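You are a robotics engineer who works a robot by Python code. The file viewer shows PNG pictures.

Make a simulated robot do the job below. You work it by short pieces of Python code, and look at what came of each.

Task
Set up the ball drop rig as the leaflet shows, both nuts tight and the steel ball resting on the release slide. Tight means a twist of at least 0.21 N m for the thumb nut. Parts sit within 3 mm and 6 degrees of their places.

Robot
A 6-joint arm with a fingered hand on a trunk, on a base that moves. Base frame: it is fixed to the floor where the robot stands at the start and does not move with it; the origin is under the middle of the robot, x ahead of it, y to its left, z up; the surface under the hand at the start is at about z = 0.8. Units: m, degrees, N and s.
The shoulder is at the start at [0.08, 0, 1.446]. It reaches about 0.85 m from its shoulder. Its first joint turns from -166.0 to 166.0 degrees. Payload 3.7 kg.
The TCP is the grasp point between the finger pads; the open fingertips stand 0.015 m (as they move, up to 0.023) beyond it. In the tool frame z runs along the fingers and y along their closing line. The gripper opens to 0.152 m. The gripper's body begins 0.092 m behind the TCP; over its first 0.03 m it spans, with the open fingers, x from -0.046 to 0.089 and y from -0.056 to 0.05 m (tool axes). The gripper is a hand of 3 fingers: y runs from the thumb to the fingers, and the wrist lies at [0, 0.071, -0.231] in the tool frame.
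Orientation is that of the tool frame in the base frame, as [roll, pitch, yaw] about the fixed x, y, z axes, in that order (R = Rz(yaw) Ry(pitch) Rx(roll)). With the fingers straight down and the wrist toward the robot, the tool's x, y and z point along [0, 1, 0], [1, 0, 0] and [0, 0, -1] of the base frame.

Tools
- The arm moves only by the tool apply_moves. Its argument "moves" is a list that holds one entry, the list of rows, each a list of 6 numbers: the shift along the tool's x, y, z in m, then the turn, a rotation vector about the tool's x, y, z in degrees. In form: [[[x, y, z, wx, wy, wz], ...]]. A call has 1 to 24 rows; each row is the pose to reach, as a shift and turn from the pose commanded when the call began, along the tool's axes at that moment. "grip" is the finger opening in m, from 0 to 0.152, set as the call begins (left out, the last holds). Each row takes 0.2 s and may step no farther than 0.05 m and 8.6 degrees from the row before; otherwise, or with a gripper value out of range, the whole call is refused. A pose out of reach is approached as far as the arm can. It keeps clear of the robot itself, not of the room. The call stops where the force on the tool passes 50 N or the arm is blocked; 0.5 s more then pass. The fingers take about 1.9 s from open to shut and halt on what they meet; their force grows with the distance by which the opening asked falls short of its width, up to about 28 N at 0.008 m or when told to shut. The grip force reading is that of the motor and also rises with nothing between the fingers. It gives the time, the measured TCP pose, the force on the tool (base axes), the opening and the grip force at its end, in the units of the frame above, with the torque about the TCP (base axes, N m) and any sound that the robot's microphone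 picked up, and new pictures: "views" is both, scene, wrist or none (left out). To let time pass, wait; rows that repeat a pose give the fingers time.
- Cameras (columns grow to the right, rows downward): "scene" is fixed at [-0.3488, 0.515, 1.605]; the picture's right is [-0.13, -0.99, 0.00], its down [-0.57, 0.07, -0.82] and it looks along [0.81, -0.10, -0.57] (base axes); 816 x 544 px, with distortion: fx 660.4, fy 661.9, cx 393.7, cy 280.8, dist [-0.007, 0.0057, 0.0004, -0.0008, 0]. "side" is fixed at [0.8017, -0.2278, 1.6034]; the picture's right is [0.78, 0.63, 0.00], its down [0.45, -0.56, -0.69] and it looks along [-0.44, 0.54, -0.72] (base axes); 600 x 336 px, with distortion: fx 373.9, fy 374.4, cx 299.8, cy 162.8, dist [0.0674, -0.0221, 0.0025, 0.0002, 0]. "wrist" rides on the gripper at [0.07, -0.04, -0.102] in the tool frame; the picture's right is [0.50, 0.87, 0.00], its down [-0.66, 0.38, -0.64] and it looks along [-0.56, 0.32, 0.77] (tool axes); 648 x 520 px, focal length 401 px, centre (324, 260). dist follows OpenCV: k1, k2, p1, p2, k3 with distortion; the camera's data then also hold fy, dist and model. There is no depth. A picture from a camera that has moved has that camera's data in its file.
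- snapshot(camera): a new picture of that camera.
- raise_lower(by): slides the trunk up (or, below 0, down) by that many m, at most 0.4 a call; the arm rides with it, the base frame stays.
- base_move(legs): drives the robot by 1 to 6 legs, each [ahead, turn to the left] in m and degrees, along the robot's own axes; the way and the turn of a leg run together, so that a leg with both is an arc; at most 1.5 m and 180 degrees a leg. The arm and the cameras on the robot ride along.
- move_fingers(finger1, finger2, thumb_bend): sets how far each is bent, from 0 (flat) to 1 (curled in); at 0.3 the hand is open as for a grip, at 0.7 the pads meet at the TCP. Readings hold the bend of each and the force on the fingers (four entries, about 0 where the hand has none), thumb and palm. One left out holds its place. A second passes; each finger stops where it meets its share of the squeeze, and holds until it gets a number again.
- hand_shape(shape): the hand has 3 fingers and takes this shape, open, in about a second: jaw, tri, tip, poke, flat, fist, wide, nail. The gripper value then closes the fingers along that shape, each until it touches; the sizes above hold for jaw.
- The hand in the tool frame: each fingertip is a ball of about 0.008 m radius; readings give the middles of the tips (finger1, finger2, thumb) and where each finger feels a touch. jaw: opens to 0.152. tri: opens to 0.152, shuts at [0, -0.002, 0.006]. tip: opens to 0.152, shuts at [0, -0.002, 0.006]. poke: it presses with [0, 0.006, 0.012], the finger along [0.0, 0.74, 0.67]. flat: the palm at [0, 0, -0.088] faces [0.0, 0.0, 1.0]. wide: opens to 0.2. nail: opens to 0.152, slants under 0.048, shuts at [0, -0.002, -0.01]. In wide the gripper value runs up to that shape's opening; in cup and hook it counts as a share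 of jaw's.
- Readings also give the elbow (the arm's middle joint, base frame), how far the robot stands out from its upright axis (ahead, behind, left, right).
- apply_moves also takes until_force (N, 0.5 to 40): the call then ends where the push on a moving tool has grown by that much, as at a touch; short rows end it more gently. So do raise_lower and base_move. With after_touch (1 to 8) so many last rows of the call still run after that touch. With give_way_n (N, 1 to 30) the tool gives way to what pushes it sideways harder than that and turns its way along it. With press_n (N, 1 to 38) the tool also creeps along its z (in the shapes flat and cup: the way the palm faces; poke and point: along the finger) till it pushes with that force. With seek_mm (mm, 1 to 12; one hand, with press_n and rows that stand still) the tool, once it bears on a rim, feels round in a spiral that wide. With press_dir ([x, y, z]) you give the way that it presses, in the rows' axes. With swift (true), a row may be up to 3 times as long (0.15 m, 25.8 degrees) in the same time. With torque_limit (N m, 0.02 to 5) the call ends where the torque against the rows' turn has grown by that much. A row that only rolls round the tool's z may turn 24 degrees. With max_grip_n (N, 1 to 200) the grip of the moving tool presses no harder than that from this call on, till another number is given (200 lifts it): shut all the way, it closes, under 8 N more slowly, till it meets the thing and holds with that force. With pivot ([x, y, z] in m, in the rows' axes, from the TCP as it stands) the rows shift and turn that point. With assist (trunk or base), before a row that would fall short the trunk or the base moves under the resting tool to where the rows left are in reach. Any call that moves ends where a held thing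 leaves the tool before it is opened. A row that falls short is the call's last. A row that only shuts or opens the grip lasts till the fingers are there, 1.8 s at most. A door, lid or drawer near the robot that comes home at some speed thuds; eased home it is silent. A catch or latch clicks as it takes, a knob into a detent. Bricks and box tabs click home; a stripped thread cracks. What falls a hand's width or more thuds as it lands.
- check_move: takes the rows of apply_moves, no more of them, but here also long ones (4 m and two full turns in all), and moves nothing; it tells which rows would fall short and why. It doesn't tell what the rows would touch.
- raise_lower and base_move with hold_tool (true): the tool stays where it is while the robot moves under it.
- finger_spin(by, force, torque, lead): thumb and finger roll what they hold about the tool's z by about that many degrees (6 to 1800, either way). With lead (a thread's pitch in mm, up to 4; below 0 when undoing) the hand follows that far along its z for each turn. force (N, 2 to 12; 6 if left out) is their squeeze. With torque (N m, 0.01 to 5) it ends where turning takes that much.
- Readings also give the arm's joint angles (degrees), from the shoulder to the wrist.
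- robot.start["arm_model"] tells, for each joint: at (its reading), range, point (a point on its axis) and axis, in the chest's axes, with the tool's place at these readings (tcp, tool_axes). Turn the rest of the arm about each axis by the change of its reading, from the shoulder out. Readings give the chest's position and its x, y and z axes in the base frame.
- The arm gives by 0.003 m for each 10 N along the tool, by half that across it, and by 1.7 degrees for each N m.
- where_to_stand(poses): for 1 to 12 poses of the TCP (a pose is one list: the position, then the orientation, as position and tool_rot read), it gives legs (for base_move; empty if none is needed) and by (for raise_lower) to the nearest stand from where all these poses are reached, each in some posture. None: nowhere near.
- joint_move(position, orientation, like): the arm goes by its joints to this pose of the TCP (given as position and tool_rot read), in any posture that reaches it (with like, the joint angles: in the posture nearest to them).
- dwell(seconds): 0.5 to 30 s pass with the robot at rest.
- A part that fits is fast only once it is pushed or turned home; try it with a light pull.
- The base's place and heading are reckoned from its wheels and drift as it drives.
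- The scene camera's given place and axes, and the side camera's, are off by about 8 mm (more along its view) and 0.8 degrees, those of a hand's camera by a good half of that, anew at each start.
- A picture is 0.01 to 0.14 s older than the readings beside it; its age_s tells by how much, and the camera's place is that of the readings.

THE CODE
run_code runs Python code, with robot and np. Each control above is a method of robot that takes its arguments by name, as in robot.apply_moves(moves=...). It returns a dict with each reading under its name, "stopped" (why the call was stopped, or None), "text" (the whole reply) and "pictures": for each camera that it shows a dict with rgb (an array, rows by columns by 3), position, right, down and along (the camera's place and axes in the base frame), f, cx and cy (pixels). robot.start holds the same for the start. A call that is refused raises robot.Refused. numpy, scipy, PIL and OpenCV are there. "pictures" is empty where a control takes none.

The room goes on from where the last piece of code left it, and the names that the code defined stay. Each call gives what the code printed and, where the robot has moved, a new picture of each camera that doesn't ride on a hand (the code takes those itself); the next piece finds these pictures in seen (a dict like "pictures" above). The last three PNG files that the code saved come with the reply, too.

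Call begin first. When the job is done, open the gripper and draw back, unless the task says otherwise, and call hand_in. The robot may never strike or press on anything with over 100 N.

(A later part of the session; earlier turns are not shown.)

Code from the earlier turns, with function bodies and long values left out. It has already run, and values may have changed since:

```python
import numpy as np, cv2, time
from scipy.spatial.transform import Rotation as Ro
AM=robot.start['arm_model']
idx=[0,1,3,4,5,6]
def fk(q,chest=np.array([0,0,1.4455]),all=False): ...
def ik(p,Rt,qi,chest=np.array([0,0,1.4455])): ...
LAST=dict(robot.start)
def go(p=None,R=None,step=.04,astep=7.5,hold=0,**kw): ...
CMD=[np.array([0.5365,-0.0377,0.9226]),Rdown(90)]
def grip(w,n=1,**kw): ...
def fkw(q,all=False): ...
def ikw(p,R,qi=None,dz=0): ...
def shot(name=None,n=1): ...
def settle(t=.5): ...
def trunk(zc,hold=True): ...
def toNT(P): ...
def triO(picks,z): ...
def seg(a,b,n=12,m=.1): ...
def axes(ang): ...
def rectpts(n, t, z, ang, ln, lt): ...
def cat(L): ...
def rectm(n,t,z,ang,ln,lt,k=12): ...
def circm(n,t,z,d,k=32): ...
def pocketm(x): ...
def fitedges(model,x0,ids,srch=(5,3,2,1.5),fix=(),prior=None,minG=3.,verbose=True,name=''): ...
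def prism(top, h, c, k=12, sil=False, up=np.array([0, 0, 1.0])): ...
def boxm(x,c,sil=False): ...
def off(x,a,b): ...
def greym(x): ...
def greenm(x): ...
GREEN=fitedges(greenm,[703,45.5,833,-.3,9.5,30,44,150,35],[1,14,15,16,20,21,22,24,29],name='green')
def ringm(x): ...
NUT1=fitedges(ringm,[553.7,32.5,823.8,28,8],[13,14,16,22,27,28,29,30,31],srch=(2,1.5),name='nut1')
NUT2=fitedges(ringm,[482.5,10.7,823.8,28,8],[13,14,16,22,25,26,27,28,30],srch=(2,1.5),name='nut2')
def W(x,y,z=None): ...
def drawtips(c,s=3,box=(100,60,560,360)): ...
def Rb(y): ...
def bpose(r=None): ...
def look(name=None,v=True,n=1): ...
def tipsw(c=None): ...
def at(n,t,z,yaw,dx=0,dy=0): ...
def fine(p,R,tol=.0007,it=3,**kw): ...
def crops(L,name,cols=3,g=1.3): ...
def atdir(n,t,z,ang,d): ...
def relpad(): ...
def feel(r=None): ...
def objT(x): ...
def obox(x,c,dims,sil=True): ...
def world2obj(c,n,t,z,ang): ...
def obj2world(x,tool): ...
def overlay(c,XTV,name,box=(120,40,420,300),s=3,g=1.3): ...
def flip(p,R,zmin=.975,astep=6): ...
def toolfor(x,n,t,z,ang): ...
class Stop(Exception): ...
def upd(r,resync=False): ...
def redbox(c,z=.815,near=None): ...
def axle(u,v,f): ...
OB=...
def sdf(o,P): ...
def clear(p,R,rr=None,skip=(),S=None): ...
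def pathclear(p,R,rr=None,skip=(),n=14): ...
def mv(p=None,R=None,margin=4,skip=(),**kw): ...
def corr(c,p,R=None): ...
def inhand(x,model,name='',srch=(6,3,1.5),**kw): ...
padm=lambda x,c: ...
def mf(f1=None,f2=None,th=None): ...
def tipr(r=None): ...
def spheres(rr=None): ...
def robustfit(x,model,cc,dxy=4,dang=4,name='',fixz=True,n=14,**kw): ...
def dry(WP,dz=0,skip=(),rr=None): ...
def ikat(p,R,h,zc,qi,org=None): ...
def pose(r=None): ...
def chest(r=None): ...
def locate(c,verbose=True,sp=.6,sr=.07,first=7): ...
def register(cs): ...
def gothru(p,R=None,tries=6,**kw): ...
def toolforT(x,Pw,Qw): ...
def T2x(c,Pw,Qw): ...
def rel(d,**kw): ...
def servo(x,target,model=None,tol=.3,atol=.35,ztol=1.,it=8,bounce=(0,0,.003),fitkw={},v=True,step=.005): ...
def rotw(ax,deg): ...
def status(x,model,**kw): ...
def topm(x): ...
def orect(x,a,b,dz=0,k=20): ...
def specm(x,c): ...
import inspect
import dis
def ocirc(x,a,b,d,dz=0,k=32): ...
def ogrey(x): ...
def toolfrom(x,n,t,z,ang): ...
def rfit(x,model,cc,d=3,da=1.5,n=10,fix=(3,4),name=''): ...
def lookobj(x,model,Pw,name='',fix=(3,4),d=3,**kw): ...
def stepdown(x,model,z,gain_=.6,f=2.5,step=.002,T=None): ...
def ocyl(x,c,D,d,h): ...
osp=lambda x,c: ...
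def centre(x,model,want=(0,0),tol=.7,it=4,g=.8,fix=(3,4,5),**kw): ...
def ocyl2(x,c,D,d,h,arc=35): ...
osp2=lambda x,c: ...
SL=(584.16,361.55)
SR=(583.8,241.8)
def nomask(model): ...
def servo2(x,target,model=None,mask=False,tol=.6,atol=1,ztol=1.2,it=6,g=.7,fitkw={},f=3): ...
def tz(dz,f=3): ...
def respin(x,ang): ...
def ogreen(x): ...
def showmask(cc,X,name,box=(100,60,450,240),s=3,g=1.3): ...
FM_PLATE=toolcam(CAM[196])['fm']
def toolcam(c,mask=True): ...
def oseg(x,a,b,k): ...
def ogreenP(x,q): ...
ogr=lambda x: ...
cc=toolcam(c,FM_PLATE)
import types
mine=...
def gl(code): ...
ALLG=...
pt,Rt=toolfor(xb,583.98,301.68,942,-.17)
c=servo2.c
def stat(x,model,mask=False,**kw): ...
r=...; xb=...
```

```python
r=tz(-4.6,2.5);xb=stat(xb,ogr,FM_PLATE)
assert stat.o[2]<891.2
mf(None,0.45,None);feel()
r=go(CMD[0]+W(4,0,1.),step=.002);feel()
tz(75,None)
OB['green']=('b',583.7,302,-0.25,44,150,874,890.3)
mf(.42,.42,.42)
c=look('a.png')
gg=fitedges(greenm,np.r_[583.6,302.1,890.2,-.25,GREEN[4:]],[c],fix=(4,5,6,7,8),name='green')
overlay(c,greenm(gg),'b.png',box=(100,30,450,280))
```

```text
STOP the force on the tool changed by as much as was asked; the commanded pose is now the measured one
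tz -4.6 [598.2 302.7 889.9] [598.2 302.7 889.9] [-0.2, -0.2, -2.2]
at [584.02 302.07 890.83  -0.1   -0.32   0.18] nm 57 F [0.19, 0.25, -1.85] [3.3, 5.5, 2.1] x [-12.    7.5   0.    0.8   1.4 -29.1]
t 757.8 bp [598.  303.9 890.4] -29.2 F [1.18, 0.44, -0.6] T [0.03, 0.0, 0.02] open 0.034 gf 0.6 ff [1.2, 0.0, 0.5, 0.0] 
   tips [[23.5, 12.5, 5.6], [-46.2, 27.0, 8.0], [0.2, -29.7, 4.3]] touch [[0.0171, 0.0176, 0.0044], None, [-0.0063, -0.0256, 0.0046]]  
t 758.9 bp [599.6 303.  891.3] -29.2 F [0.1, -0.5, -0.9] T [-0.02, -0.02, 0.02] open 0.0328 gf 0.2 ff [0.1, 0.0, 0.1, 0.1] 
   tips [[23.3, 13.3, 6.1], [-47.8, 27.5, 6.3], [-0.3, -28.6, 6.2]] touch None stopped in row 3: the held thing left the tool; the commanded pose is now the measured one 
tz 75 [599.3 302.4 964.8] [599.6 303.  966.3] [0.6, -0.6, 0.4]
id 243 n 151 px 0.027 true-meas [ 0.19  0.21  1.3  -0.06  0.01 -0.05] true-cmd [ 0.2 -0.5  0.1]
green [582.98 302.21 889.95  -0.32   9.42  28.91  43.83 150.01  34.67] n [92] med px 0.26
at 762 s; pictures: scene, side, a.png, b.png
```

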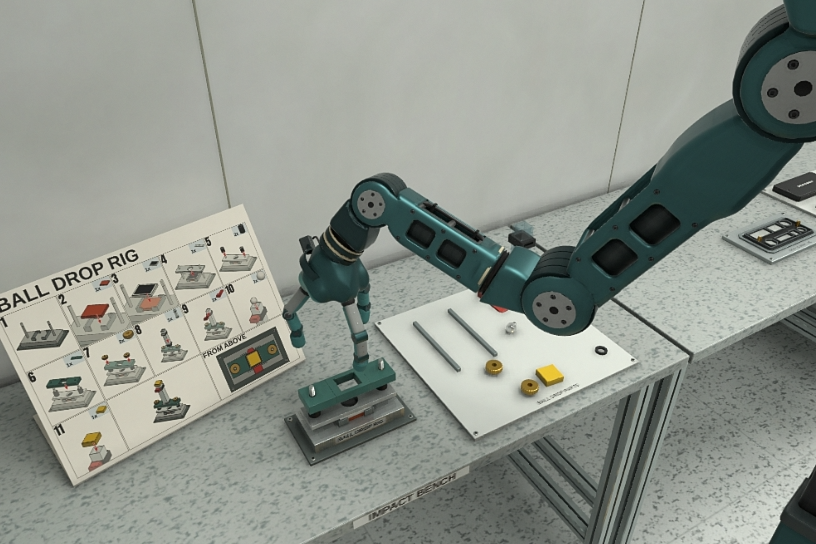

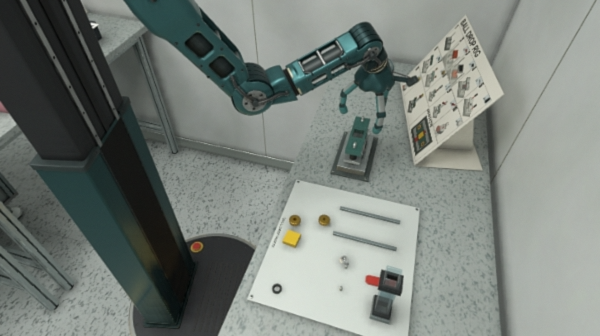

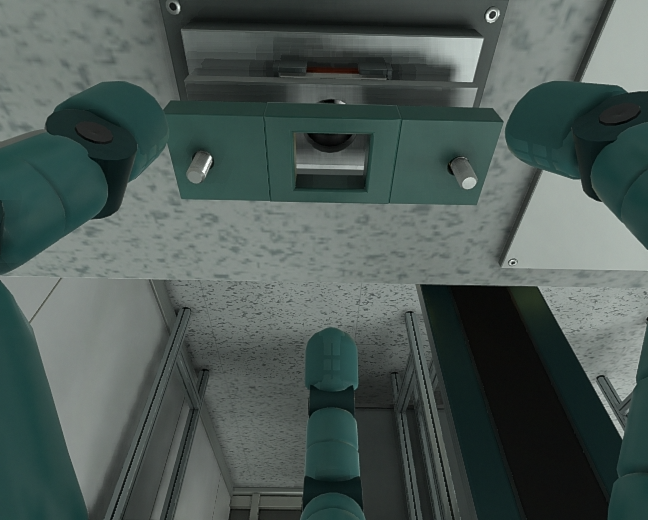

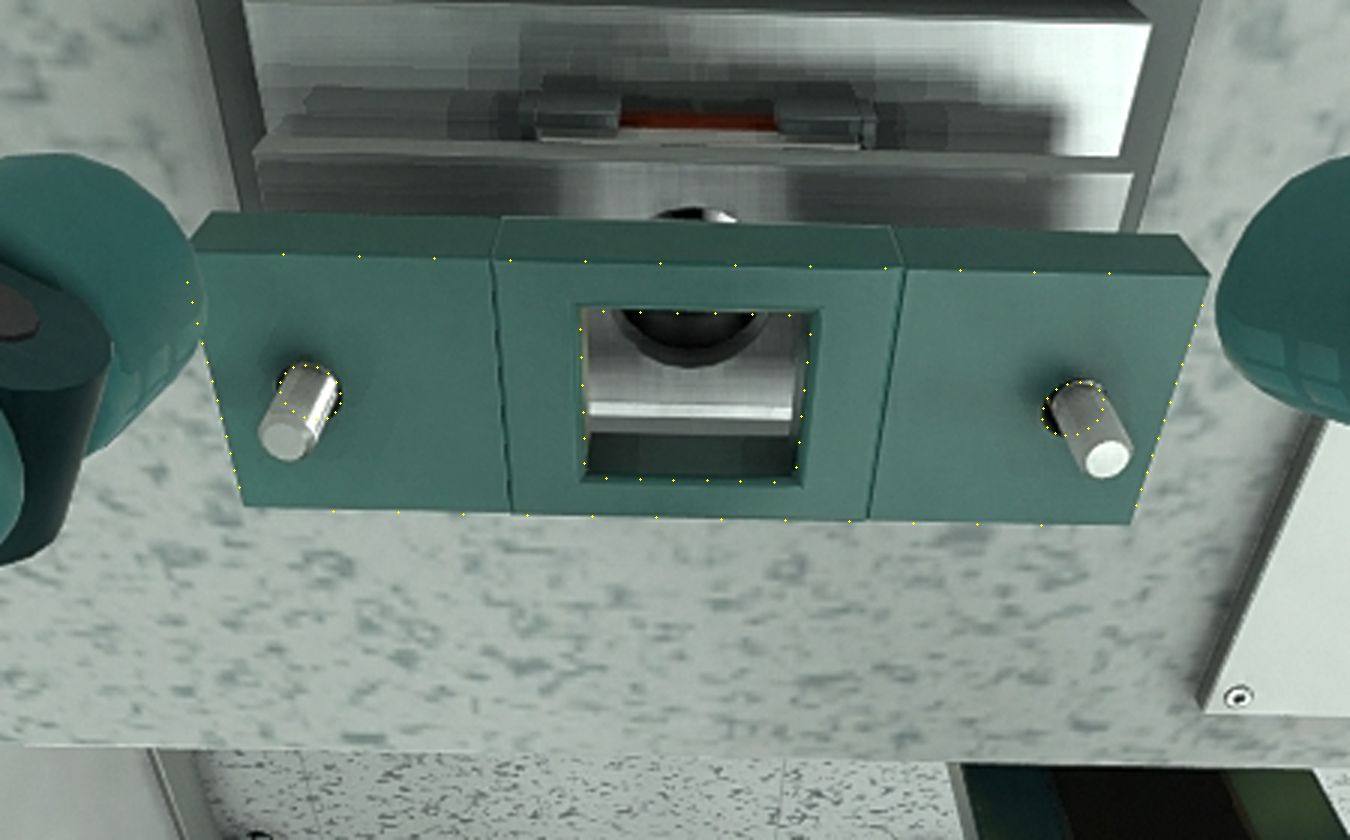

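```python
GREEN2=gg.copy()
trunk(1.41)
grip(0.055,max_grip_n=14)
mv(W(560,60,950),Rb(-10))
mv(W(553.6,33,862),Rb(-10))
c=look('a.png');print(NUT1,NUT2)
s=fitedges(ringm,NUT1,[c],fix=(2,),name='nut1')
overlay(c,ringm(s),'b.png',box=(240,90,180,140),s=6,g=1.1)
```

```text
id 244 few matches 0
[553.6163  33.0345 823.8359  27.5139   8.3654] [482.3772  11.0153 823.5342  28.34     8.4647]
nut1 [554.48  33.87 823.84  27.72   8.62] n [43] med px 0.26
at 768 s; pictures: scene, side, a.png, b.png
```

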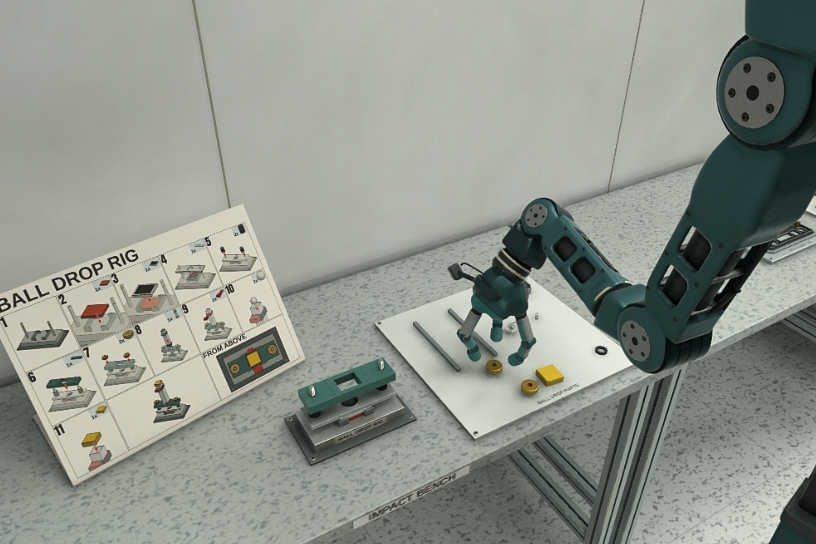

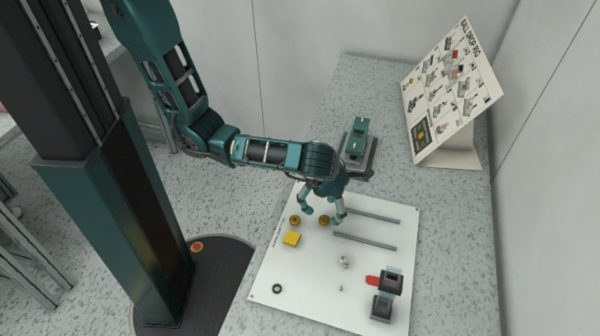

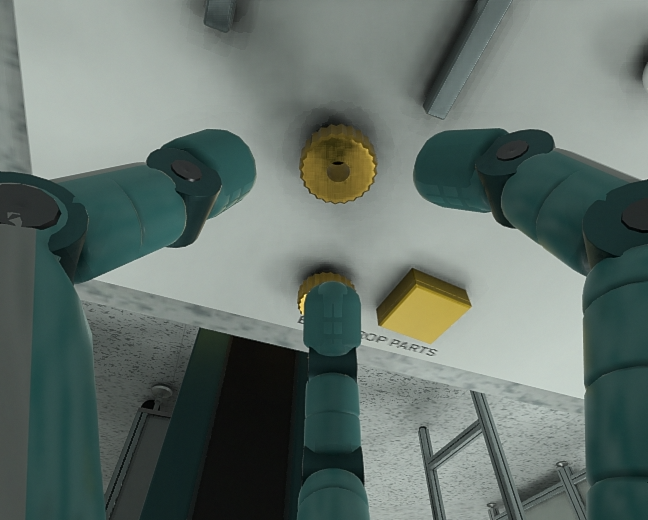

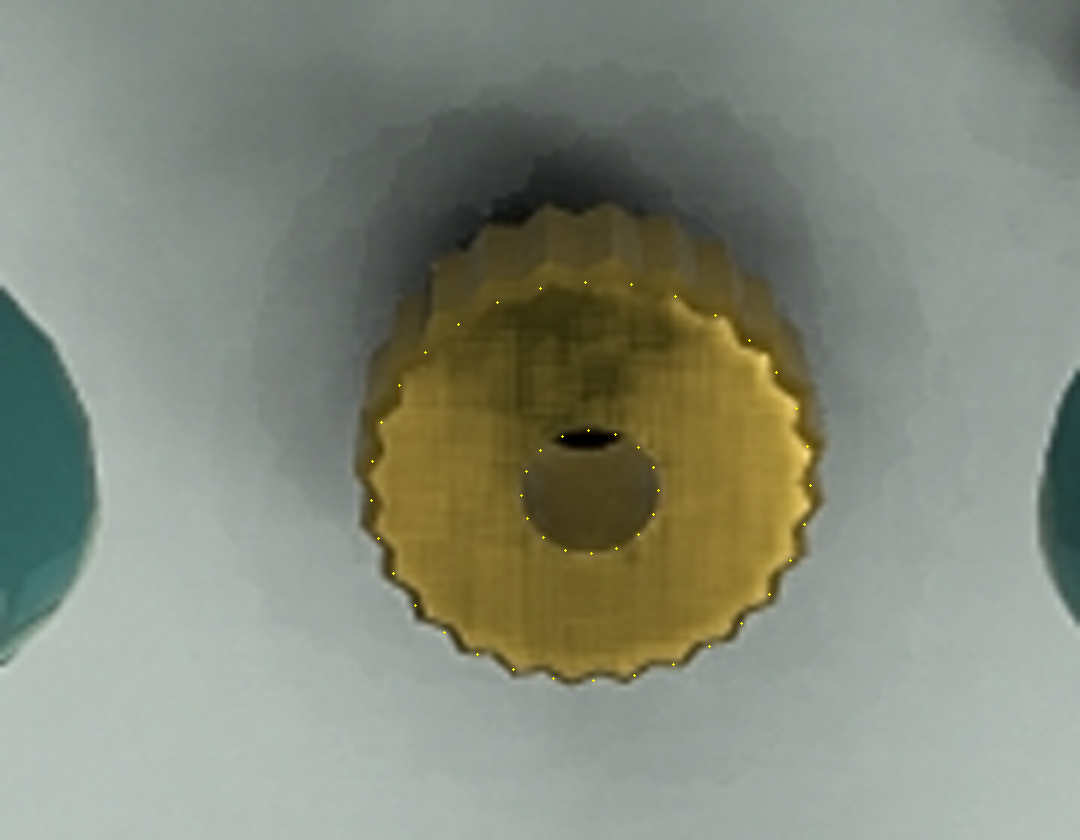

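```python
def star(x,r0,r1,dz,k=24,m=3):
    p,R=objT(x);L=[]
    for i in range(2*k):
        a,b=np.radians([i*180/k,(i+1)*180/k]);ra,rb=(r1,r0) if i%2==0 else (r0,r1)
        L.append(seg(p+R@np.array([ra*np.cos(a),ra*np.sin(a),dz])/1000,p+R@np.array([rb*np.cos(b),rb*np.sin(b),dz])/1000,m,.25))
    return cat(L)
onut0=lambda x: cat([ocirc(x,0,0,8.55,k=24),ocirc(x,0,0,27.7,k=48)])
c['tool']=c['meas'] if c['nm']<10 else c['tool']
x=world2obj(c,s[0],s[1],823.7,0);print(x)
grip(0.046)
r=mv(CMD[0]+CMD[1]@np.r_[x[:2],x[2]-2.6]/1000,margin=1,skip=('nut1',),until_force=3,step=.008);feel()
settle();c=shot('a.png');cc=toolcam(c,False);c['tool']=c['meas']
x=rfit(np.r_[0,0,2.6,0,0,-10],onut0,cc,fix=(3,4,5),name='pre',da=0)
overlay(cc,onut0(x),'b.png',box=(230,150,200,160),s=5,g=1.1)
```

```text
[ 1.0209  1.7892 40.6018  0.     -0.1    -9.9793]
Traceback (most recent call last):
  File "code140", line 12, in <module>
    r=mv(CMD[0]+CMD[1]@np.r_[x[:2],x[2]-2.6]/1000,margin=1,skip=('nut1',),until_force=3,step=.008);feel()
  File "code43", line 41, in mv
    if pc[0][1]<margin: raise Exception('too close %s'%(pc,))
                        ^^^^^^^^^^^^^^^^^^^^^^^^^^^^^^^^^^^^^
Exception: too close [('railR', -6.0), ('nut2', 10.3), ('railL', 17.9)]
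at 769 s; pictures: scene, side
```

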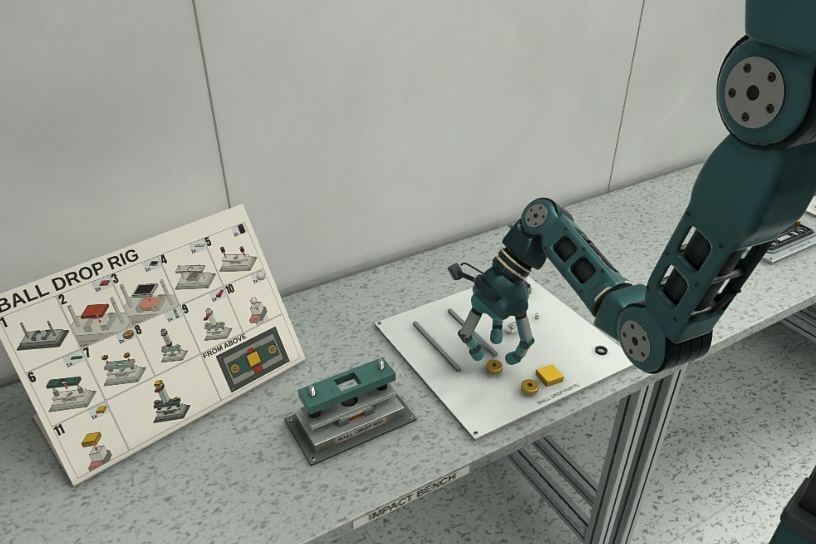

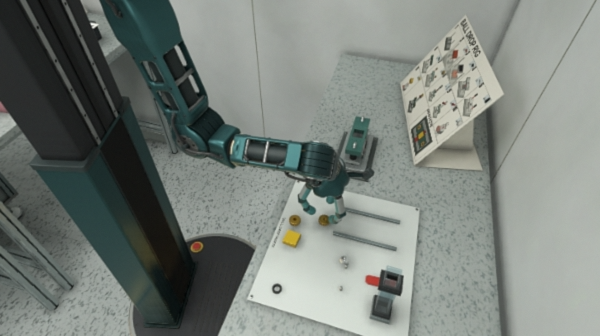

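```python
for yw in (-40,-50,-60): print(yw,clear(W(554,33.5,826.3),Rb(yw),skip=('nut1',)))
pn=CMD[0]+CMD[1]@np.r_[x[:2],x[2]-2.6]/1000
mv(pn+[0,0,.025],Rb(-50))
r=mv(pn,margin=1,skip=('nut1',),until_force=3,step=.008);feel()
settle();c=shot('a.png');cc=toolcam(c,False);c['tool']=c['meas']
x=rfit(np.r_[0,0,2.6,0,0,-50],onut0,cc,fix=(3,4,5),name='pre',da=0)
overlay(cc,onut0(x),'b.png',box=(230,150,200,160),s=5,g=1.1)
```

```text
-40 [('railR', 7.9), ('railL', 13.6), ('nut2', 19.7), ('cap', 51.6)]
-50 [('railR', 13.3), ('railL', 16.9), ('nut2', 25.5), ('cap', 45.3)]
-60 [('railR', 18.8), ('railL', 21.6), ('nut2', 31.8), ('cap', 38.9)]
t 771.6 bp [554.7  31.1 825.9] -49.9 F [-0.7, -1.3, -0.1] T [0.03, -0.02, -0.03] open 0.0456 gf 0.1 ff [0.0, 0.0, 0.1, 0.0] 
   tips [[26.9, 16.2, 6.1], [-26.8, 16.0, 5.7], [-0.4, -31.4, 5.7]] touch None  
pre [ -3.32  -0.89   3.65   0.     0.   -32.12] inl 57
at 772 s; pictures: scene, side, a.png, b.png
```

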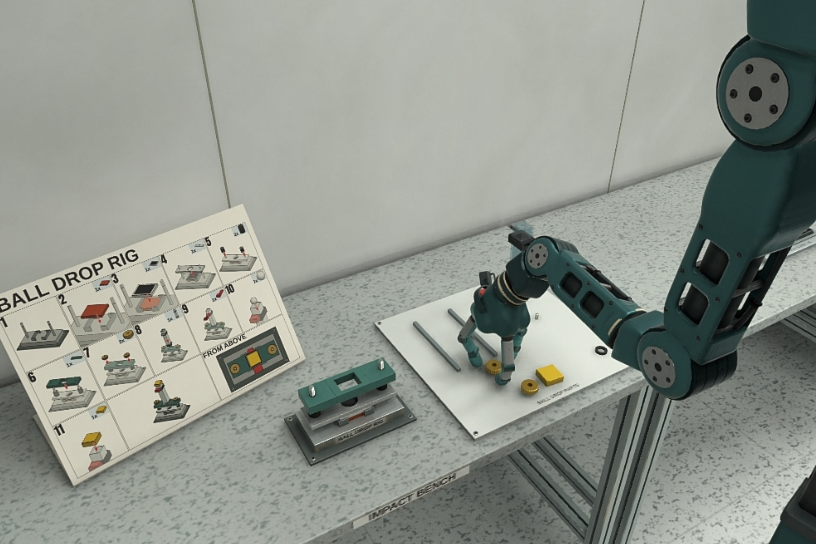

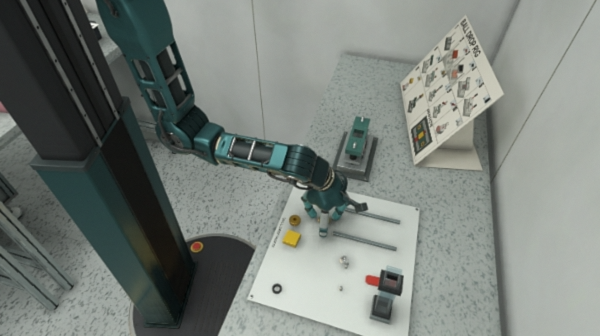

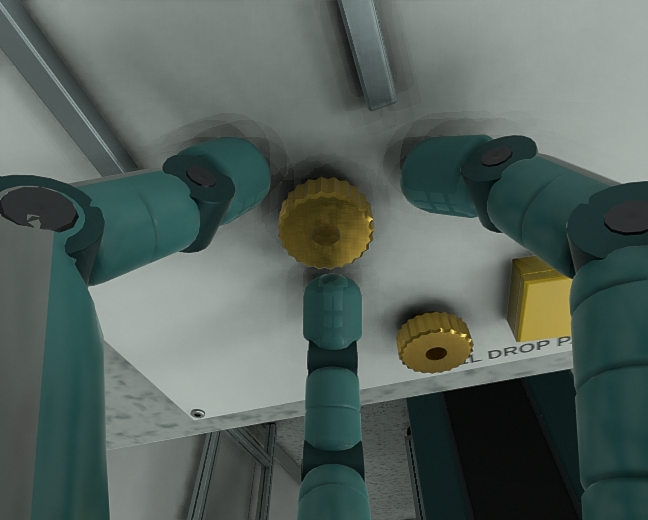

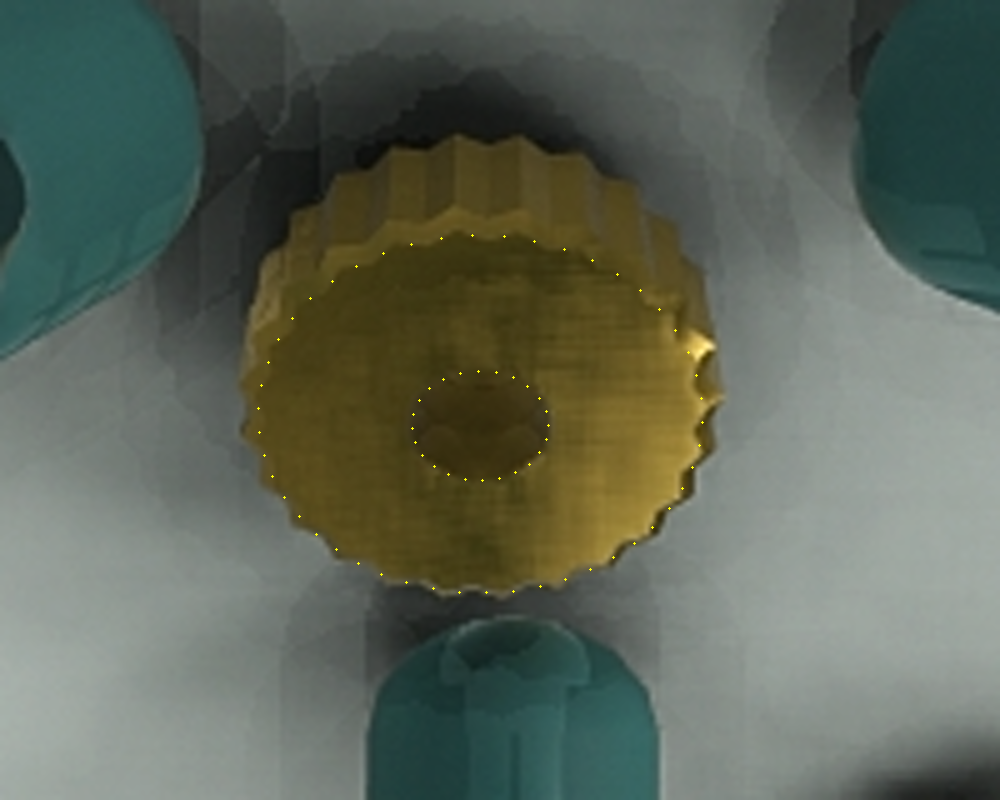

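```python
x=fitedges(onut0,np.r_[-2.5,-1.3,2.6,0,0,-50],[cc],fix=(2,3,4,5),name='z fixed')
x=centre(x,onut0,want=(.5,0),fix=(2,3,4,5),mask=False)
feel()
grip(0.0,max_grip_n=10);settle();feel()
r=go(CMD[0]+[0,0,.010],step=.003);settle();feel()
c=shot('a.png');cc=toolcam(c,False)
x=rfit(np.r_[0.5,0,2.6,0,0,-50],onut0,cc,fix=(3,4,5),name='lift',da=0,d=1.5)
overlay(cc,onut0(x),'b.png',box=(230,150,200,160),s=5,g=1.1)
```

```text
z fixed [ -2.54  -1.35   2.6    0.     0.   -50.  ] n [59] med px 0.21
c [ -0.51  -0.34   2.6    0.     0.   -50.54] inl 44
c [  0.65   0.31   2.6    0.     0.   -45.76] inl 42
t 774.4 bp [552.9  34.6 825.9] -49.9 F [0.12, 0.1, 0.36] T [0.04, 0.01, -0.02] open 0.0456 gf 0.1 ff [0.0, 0.0, 0.1, 0.0] 
   tips [[26.9, 16.2, 6.1], [-26.8, 16.0, 5.7], [-0.4, -31.4, 5.7]] touch None  
t 776.2 bp [552.8  34.7 825.7] -49.9 F [0.26, -0.25, 0.13] T [0.01, 0.02, -0.01] open 0.0257 gf 6.9 ff [6.7, 6.1, 6.2, 0.1] 
   tips [[17.8, 9.9, 5.8], [-17.9, 10.1, 6.0], [-0.2, -20.7, 6.3]] touch [[0.0115, 0.0081, 0.0054], [-0.0138, 0.0068, 0.006], [0.0012, -0.0154, 0.0062]]  
t 777.8 bp [552.9  34.7 835.1] -49.9 F [0.05, 0.18, -0.61] T [0.01, -0.01, 0.0] open 0.0257 gf 7.2 ff [6.6, 6.0, 6.1, 0.0] 
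   tips [[17.8, 9.9, 5.8], [-17.9, 10.1, 6.0], [-0.2, -20.7, 6.3]] touch [[0.0116, 0.0082, 0.0061], [-0.0131, 0.0075, 0.0065], [0.0016, -0.0151, 0.0066]]  
lift [  0.53  -0.34   1.16   0.     0.   -50.11] inl 48
at 778 s; pictures: scene, side, a.png, b.png
```

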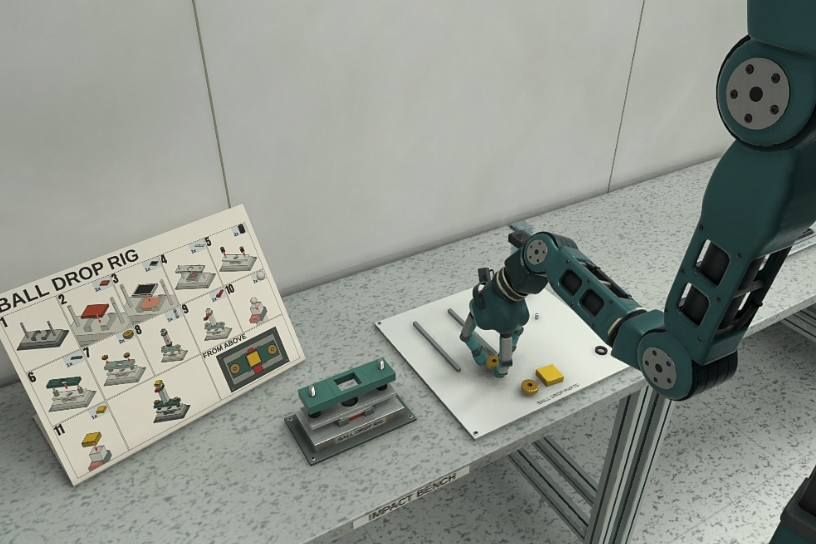

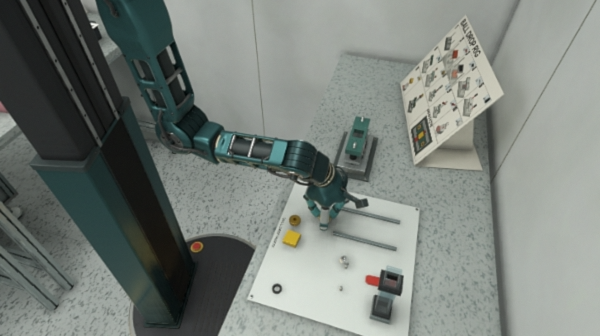

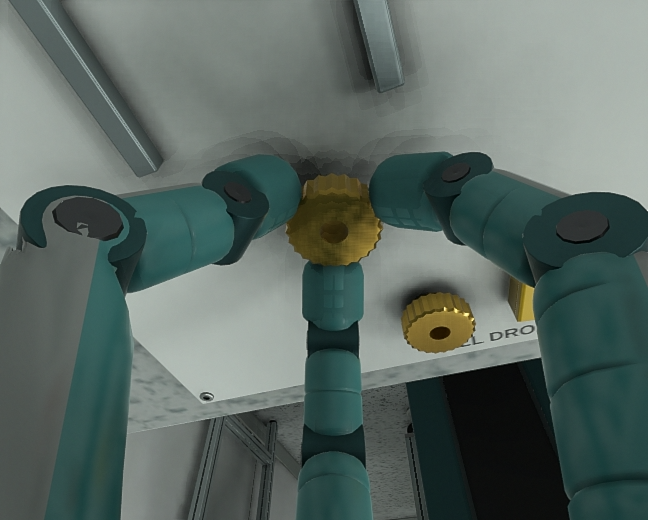

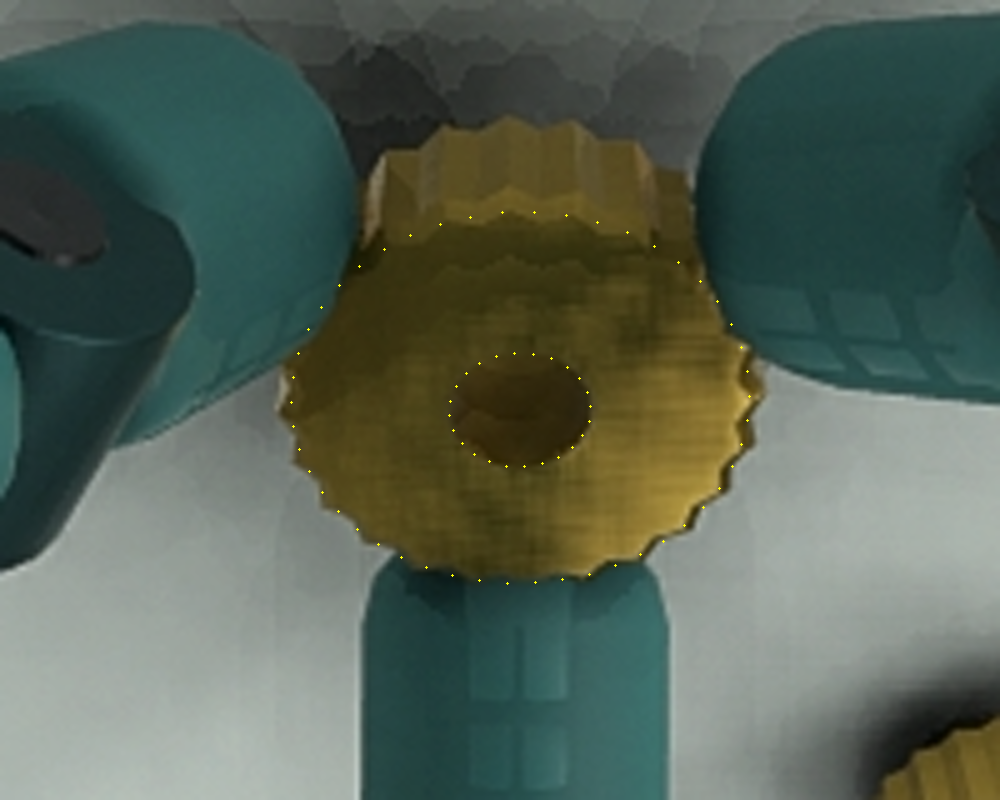

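```python
xn=fitedges(onut0,np.r_[0,0,2.,0,0,-50],[cc],fix=(2,3,4,5),name='z fixed');OB.pop('nut1',None)
def rollrange(P,dz,y0=0):
    out=[]
    for sg in (1,-1):
        q=ikw(P,Rb(y0),[-20,25,0,85,20,-80,120],dz)[0];y=y0
        while abs(y)<200:
            q2,e=ikw(P,Rb(y+sg*5),q,dz)
            if e>.2 or q2[5]<-112 or abs(q2[6])>168 or q2[3]<20: break
            y+=sg*5;q=q2
        out.append((y,np.round(q[idx]).tolist()))
    return out
zc=LAST['chest position'][2]
for S_ in (SL,SR):
    for z_ in (1.39,1.43,1.475):
        print(S_,z_,rollrange(W(*S_,920),z_-zc))
```

```text
z fixed [  0.02   0.02   2.     0.     0.   -50.  ] n [65] med px 0.31
(584.16, 361.55) 1.39 [(75, [-25.0, 57.0, 21.0, 32.0, -104.0, 53.0]), (-35, [-29.0, 27.0, 81.0, 9.0, -69.0, 167.0])]
(584.16, 361.55) 1.43 [(55, [-23.0, 51.0, 26.0, 38.0, -92.0, 68.0]), (-35, [-29.0, 26.0, 73.0, 10.0, -61.0, 165.0])]
(584.16, 361.55) 1.475 [(35, [-23.0, 47.0, 23.0, 42.0, -75.0, 78.0]), (-35, [-29.0, 27.0, 63.0, 11.0, -51.0, 163.0])]
(583.8, 241.8) 1.39 [(35, [-11.0, 28.0, 80.0, 42.0, -111.0, 93.0]), (-45, [-17.0, 15.0, 101.0, 10.0, -77.0, 166.0])]
(583.8, 241.8) 1.43 [(50, [-11.0, 31.0, 66.0, 39.0, -112.0, 74.0]), (-45, [-17.0, 13.0, 94.0, 10.0, -69.0, 165.0])]
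(583.8, 241.8) 1.475 [(115, [-19.0, 49.0, 20.0, 4.0, -109.0, 6.0]), (-45, [-17.0, 13.0, 85.0, 11.0, -59.0, 163.0])]
at 778 s; pictures: none, as the robot has not moved
```

```python
mv(CMD[0]+[0,0,.11],step=.03)
trunk(1.39)
mv(W(570,150,960),Rb(0),step=.03)
mv(W(*SL,945),Rb(30),step=.03)
xn[5]=30
xn,e=servo2(xn,(*SL,927,0),None,tol=.4)
c=servo2.c
overlay(c,[cat([circm(*SL,890,8),circm(*SL,907.4,8)])],'b.png',box=(180,60,300,260),s=3,g=1.3)
y=fitedges(onut0,xn,[toolcam(c,False)],fix=(2,3,4,5),name='z fixed')
```

```text
0 err [-1.68 -1.9  16.21 -0.24] tilt [ 0.17 -0.01] nm 116 x [ 0.  0.  2.  0.  0. 30.] F [-0.12, -0.01, -0.56]
1 err [ 2.21 -0.34 -0.91 -0.24] tilt [ 0.16 -0.01] nm 109 x [ 0.  0.  2.  0.  0. 30.] F [-0.02, -0.03, -0.64]
2 err [ 1.34  0.82  0.5  -0.24] tilt [ 0.16 -0.02] nm 111 x [ 0.  0.  2.  0.  0. 30.] F [-0.06, 0.02, -0.55]
3 err [-0.08  1.   -0.44 -0.25] tilt [ 0.16 -0.03] nm 107 x [ 0.  0.  2.  0.  0. 30.] F [0.19, -0.41, -0.73]
4 err [ 0.4  -0.02 -0.03 -0.24] tilt [ 0.16 -0.01] nm 109 x [ 0.  0.  2.  0.  0. 30.] F [0.36, 0.1, -0.7]
5 err [-0.43  0.68  1.11 -0.24] tilt [ 0.16 -0.02] nm 109 x [ 0.  0.  2.  0.  0. 30.] F [0.46, 0.44, -0.5]
z fixed [-0.17  0.1   2.    0.    0.   30.  ] n [64] med px 0.32
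at 794 s; pictures: scene, side, b.png
```

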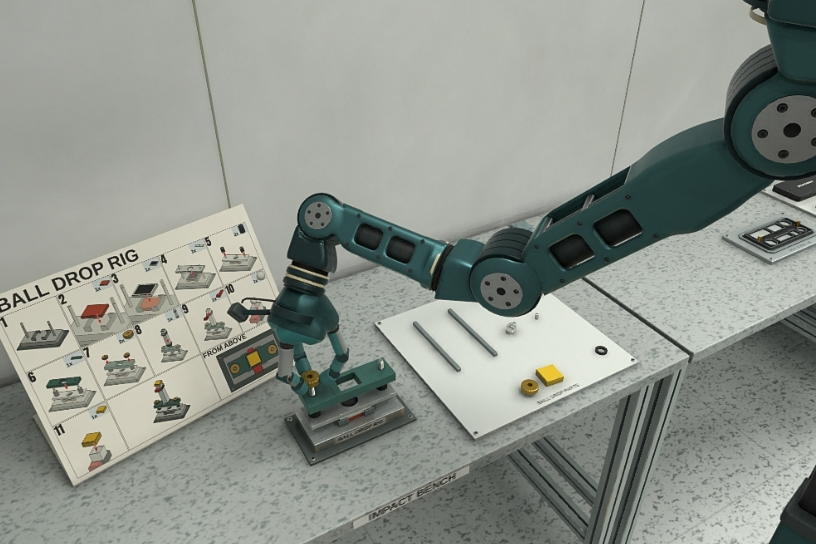

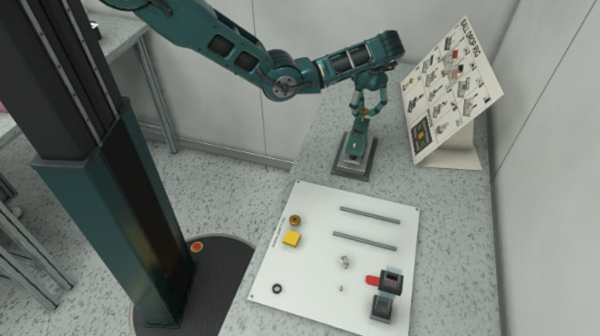

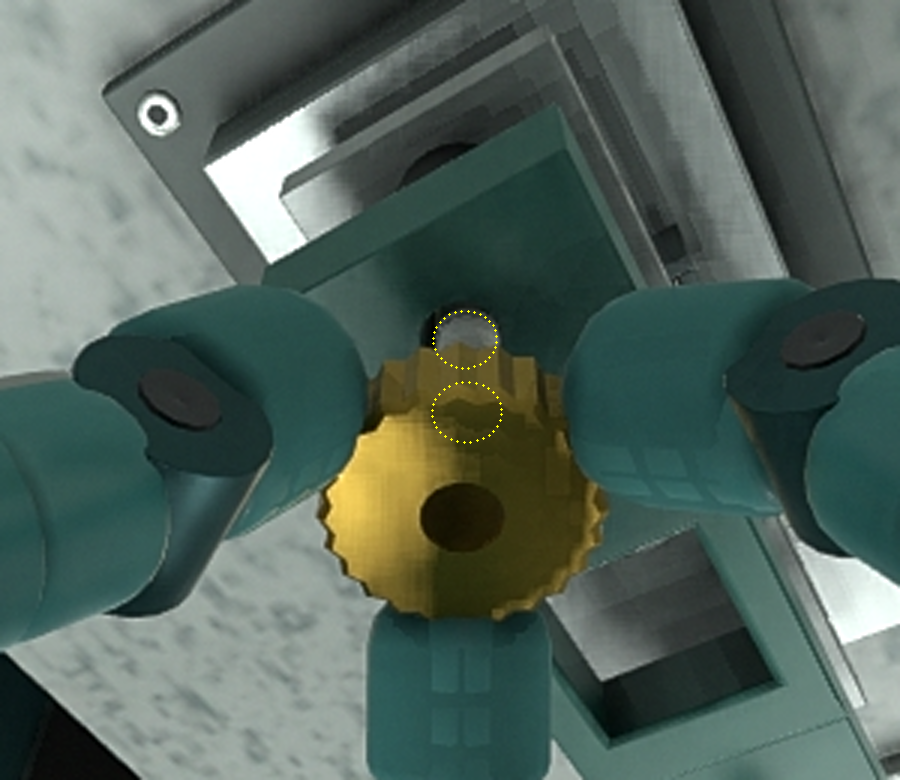

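```python
xn=y
xn,e=servo2(xn,(*SL,926.5,0),None,tol=.45,g=.5,ztol=1.5)
r=tz(-14,2.5);xn=stat(xn,None);feel()
c=stat.c;y=fitedges(onut0,xn,[toolcam(c,False)],fix=(3,4,5),name='x')
overlay(toolcam(c,False),onut0(y),'b.png',box=(230,130,200,160),s=5,g=1.1)
```

```text
0 err [-0.61  0.52  1.59 -0.23] tilt [ 0.16 -0.01] nm 109 x [-0.2  0.1  2.   0.   0.  30. ] F [0.21, -0.15, -0.51]
1 err [-0.86 -0.17 -0.85 -0.24] tilt [ 0.16 -0.02] nm 107 x [-0.2  0.1  2.   0.   0.  30. ] F [-0.36, -0.17, -1.16]
2 err [-0.32  0.96  1.32 -0.23] tilt [ 0.15 -0.01] nm 108 x [-0.2  0.1  2.   0.   0.  30. ] F [-0.27, 0.01, -0.78]
3 err [ 0.09 -0.3  -1.27 -0.24] tilt [ 0.16 -0.01] nm 106 x [-0.2  0.1  2.   0.   0.  30. ] F [-0.52, 0.21, -0.71]
tz -14 [584.7 362.5 913.2] [584.  361.8 913.6] [0.1, -0.6, -0.5]
at [584.28 361.38 911.7   -0.25   0.18  -0.03] nm 299 F [-0.29, -0.15, -0.48] [9.6, 8.1, 10.0] x [-0.2  0.1  2.   0.   0.  30. ]
t 802.7 bp [584.6 362.5 913.1] 29.6 F [-0.29, -0.15, -0.48] T [0.01, -0.01, 0.0] open 0.0253 gf 10.1 ff [9.6, 8.1, 10.0, 0.0] 
   tips [[17.7, 10.0, 5.8], [-17.8, 10.2, 5.5], [-0.5, -20.2, 6.0]] touch [[0.0118, 0.009, 0.0054], [-0.0125, 0.0073, 0.0061], [0.0008, -0.0154, 0.0054]]  
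x [-0.26  0.43  2.11  0.    0.   30.  ] n [66] med px 0.28
at 803 s; pictures: scene, side, b.png
```

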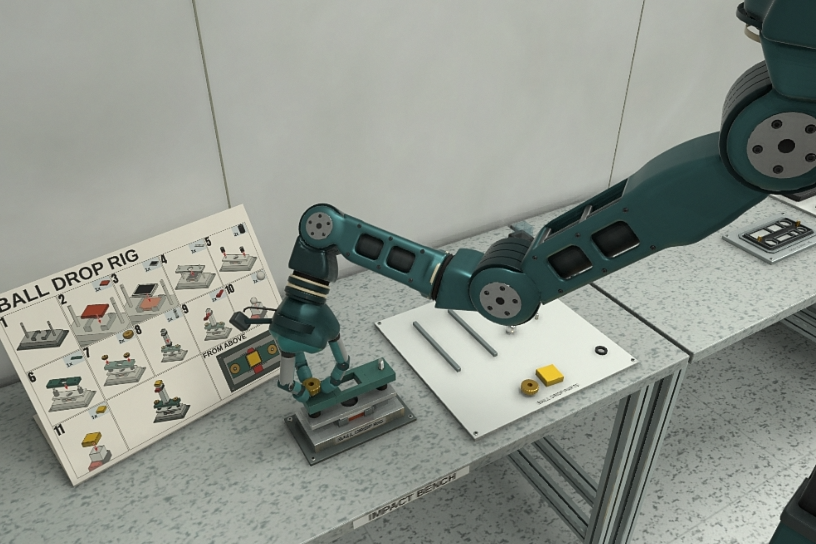

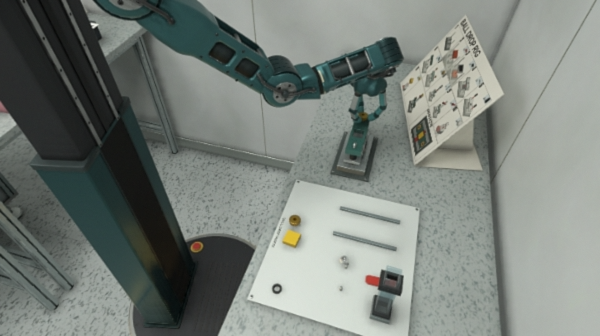

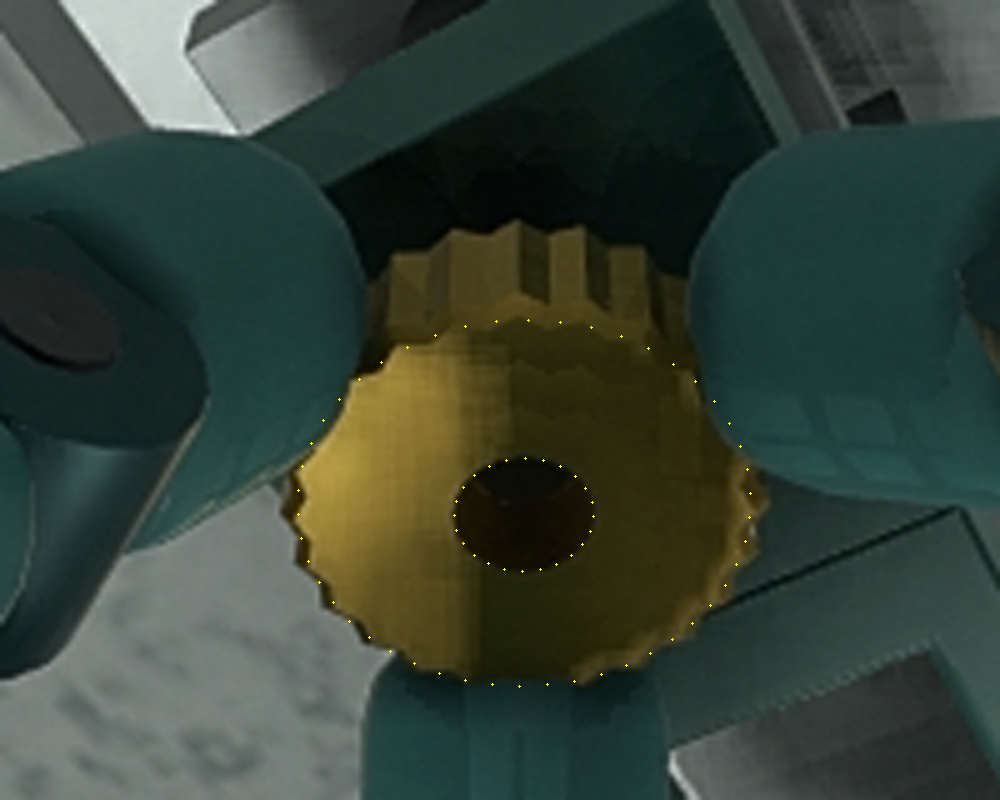

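```python
r=tz(-6,2.5);xn=stat(xn,None);feel()
c=stat.c;y=fitedges(onut0,xn,[toolcam(c,False)],fix=(3,4,5),name='x')
overlay(toolcam(c,False),onut0(y),'b.png',box=(230,130,200,160),s=5,g=1.4)
```

```text
STOP the force on the tool changed by as much as was asked; the commanded pose is now the measured one
tz -6 [584.7 362.8 909.6] [584.7 362.8 909.6] [-0.2, -0.9, 0.1]
at [584.37 361.72 909.04  -0.23   0.17  -0.05] nm 295 F [-0.06, 0.59, -0.25] [9.7, 7.9, 10.2] x [-0.2  0.1  2.   0.   0.  30. ]
t 804.3 bp [584.7 362.8 909.6] 29.9 F [-0.06, 0.59, -0.25] T [-0.03, -0.03, 0.0] open 0.0255 gf 10.0 ff [9.7, 7.9, 10.2, 0.0] 
   tips [[18.2, 9.1, 5.5], [-17.8, 10.2, 5.5], [-0.5, -20.2, 6.0]] touch [[0.0118, 0.0084, 0.0065], [-0.0134, 0.0071, 0.006], [0.0007, -0.0155, 0.007]]  
x [-0.33  0.53  1.89  0.    0.   30.  ] n [65] med px 0.38
at 804 s; pictures: scene, side, b.png
```

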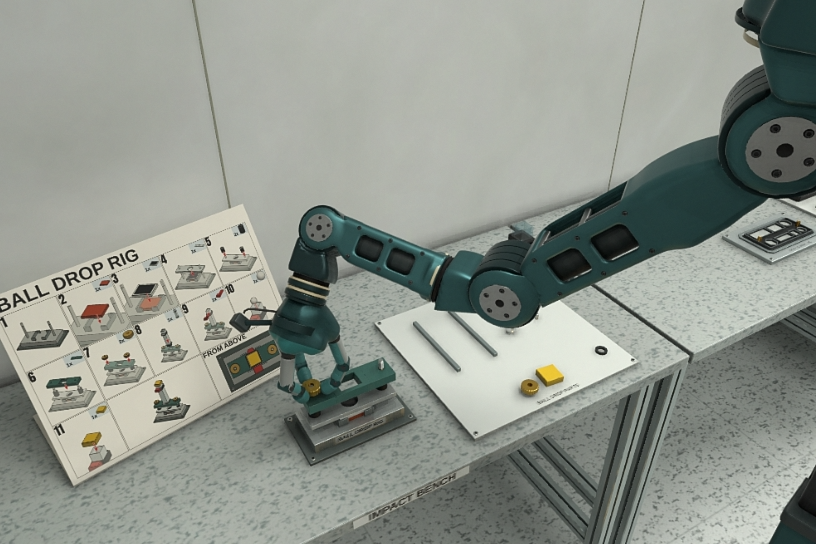

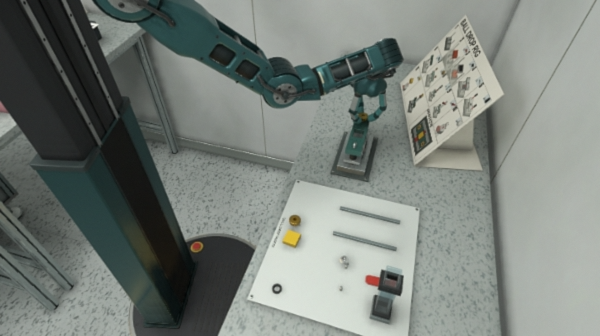

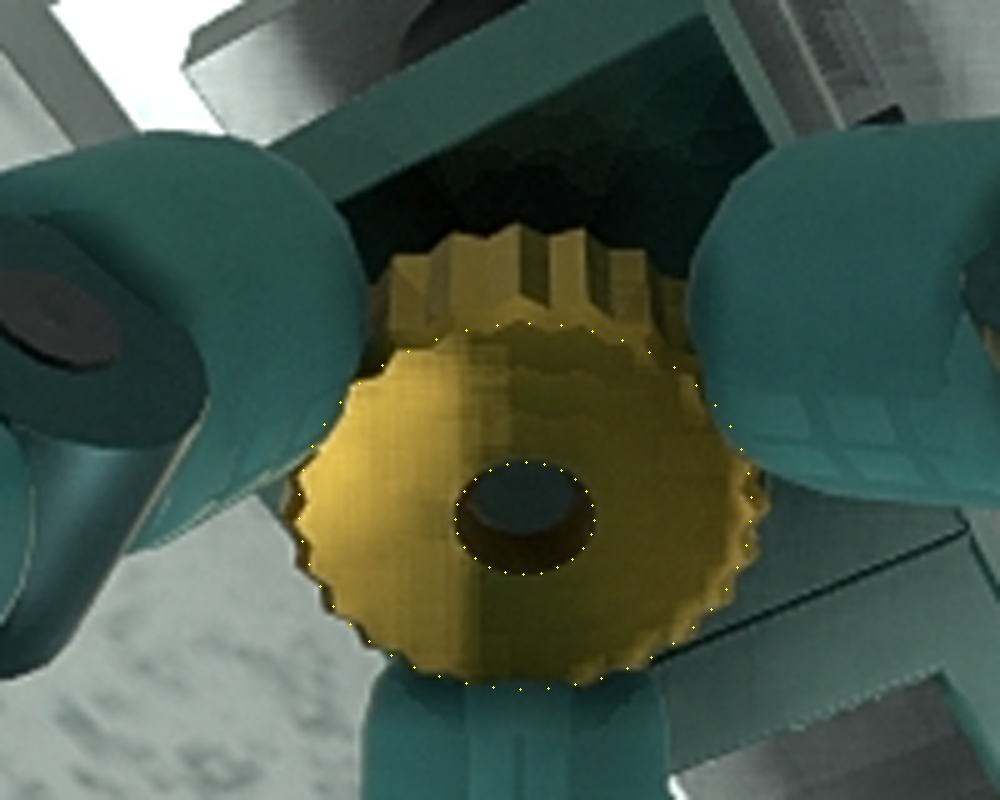

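```python
def roll(a,da=5,hold=0,**kw):
    n=int(np.ceil(abs(a)/da-1e-6));rows=[[0,0,0,0,0,a*(i+1)/n] for i in range(n)];rows+=[rows[-1]]*hold
    r=robot.apply_moves(moves=[rows],**kw)
    CMD[1]=CMD[1]@Ro.from_rotvec([0,0,np.radians(a)]).as_matrix();upd(r)
    if 'press_n' in kw and not r['stopped']: CMD[0][2]=pose(r)[0][2]
    return r
r=roll(60,5,press_n=3,torque_limit=0.12);print(r['text'])
xn=stat(xn,None)
c=stat.c;y=fitedges(onut0,xn,[toolcam(c,False)],fix=(3,4,5),name='x')
overlay(toolcam(c,False),onut0(y),'b.png',box=(230,130,200,160),s=5,g=1.4)
```

```text
time: 807.2
position: [0.3995, 0.5589, 0.9101]
tool_rot: [-179.5, 0.4, -7.6]
wrist_force: [0.1, -0.3, 2.3]
wrist_torque: [-0.01, 0.0, 0.02]
opening: 0.0258
grasp_force: 9.8
shape: tri
bend: [0.64, 0.64, 0.63]
finger forces: [9.3, 8.4, 0.0, 0.0, 10.0, 0.0]
fingertips: [[0.0182, 0.0091, 0.0055], [-0.0178, 0.0102, 0.0055], [-0.0005, -0.0202, 0.006]]
touch: [[0.0131, 0.0077, 0.0062], [-0.0128, 0.0072, 0.0057], [0.0012, -0.0143, 0.0058]]
joint angles: [-28.2, 28.0, 0.0, 81.7, 12.8, -71.4, 161.8]
elbow: [0.2797, 0.2566, 1.0845]
joints allow a turn about the tool's z of: [10.0, -110.0]
trunk travel left (down, up): [-0.734, 0.106]
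robot x, y, heading: [0.1315, 0.0394, 35.6]
stands out: [0.632, 0.268, 0.32, 0.304]
chest position: [0.1283, 0.0379, 1.3702]
chest axes: [[0.8132, 0.5819, 0.0004], [-0.5819, 0.8132, 0.0], [-0.0003, -0.0002, 1.0]]
at [584.38 362.14 908.62 -60.34   0.11  -0.37] nm 100 F [0.05, 0.1, 2.49] [9.0, 8.2, 10.0] x [-0.2  0.1  2.   0.   0.  30. ]
x [-1.03  1.05  2.72  0.    0.   30.  ] n [59] med px 0.25
at 808 s; pictures: scene, side, b.png
```

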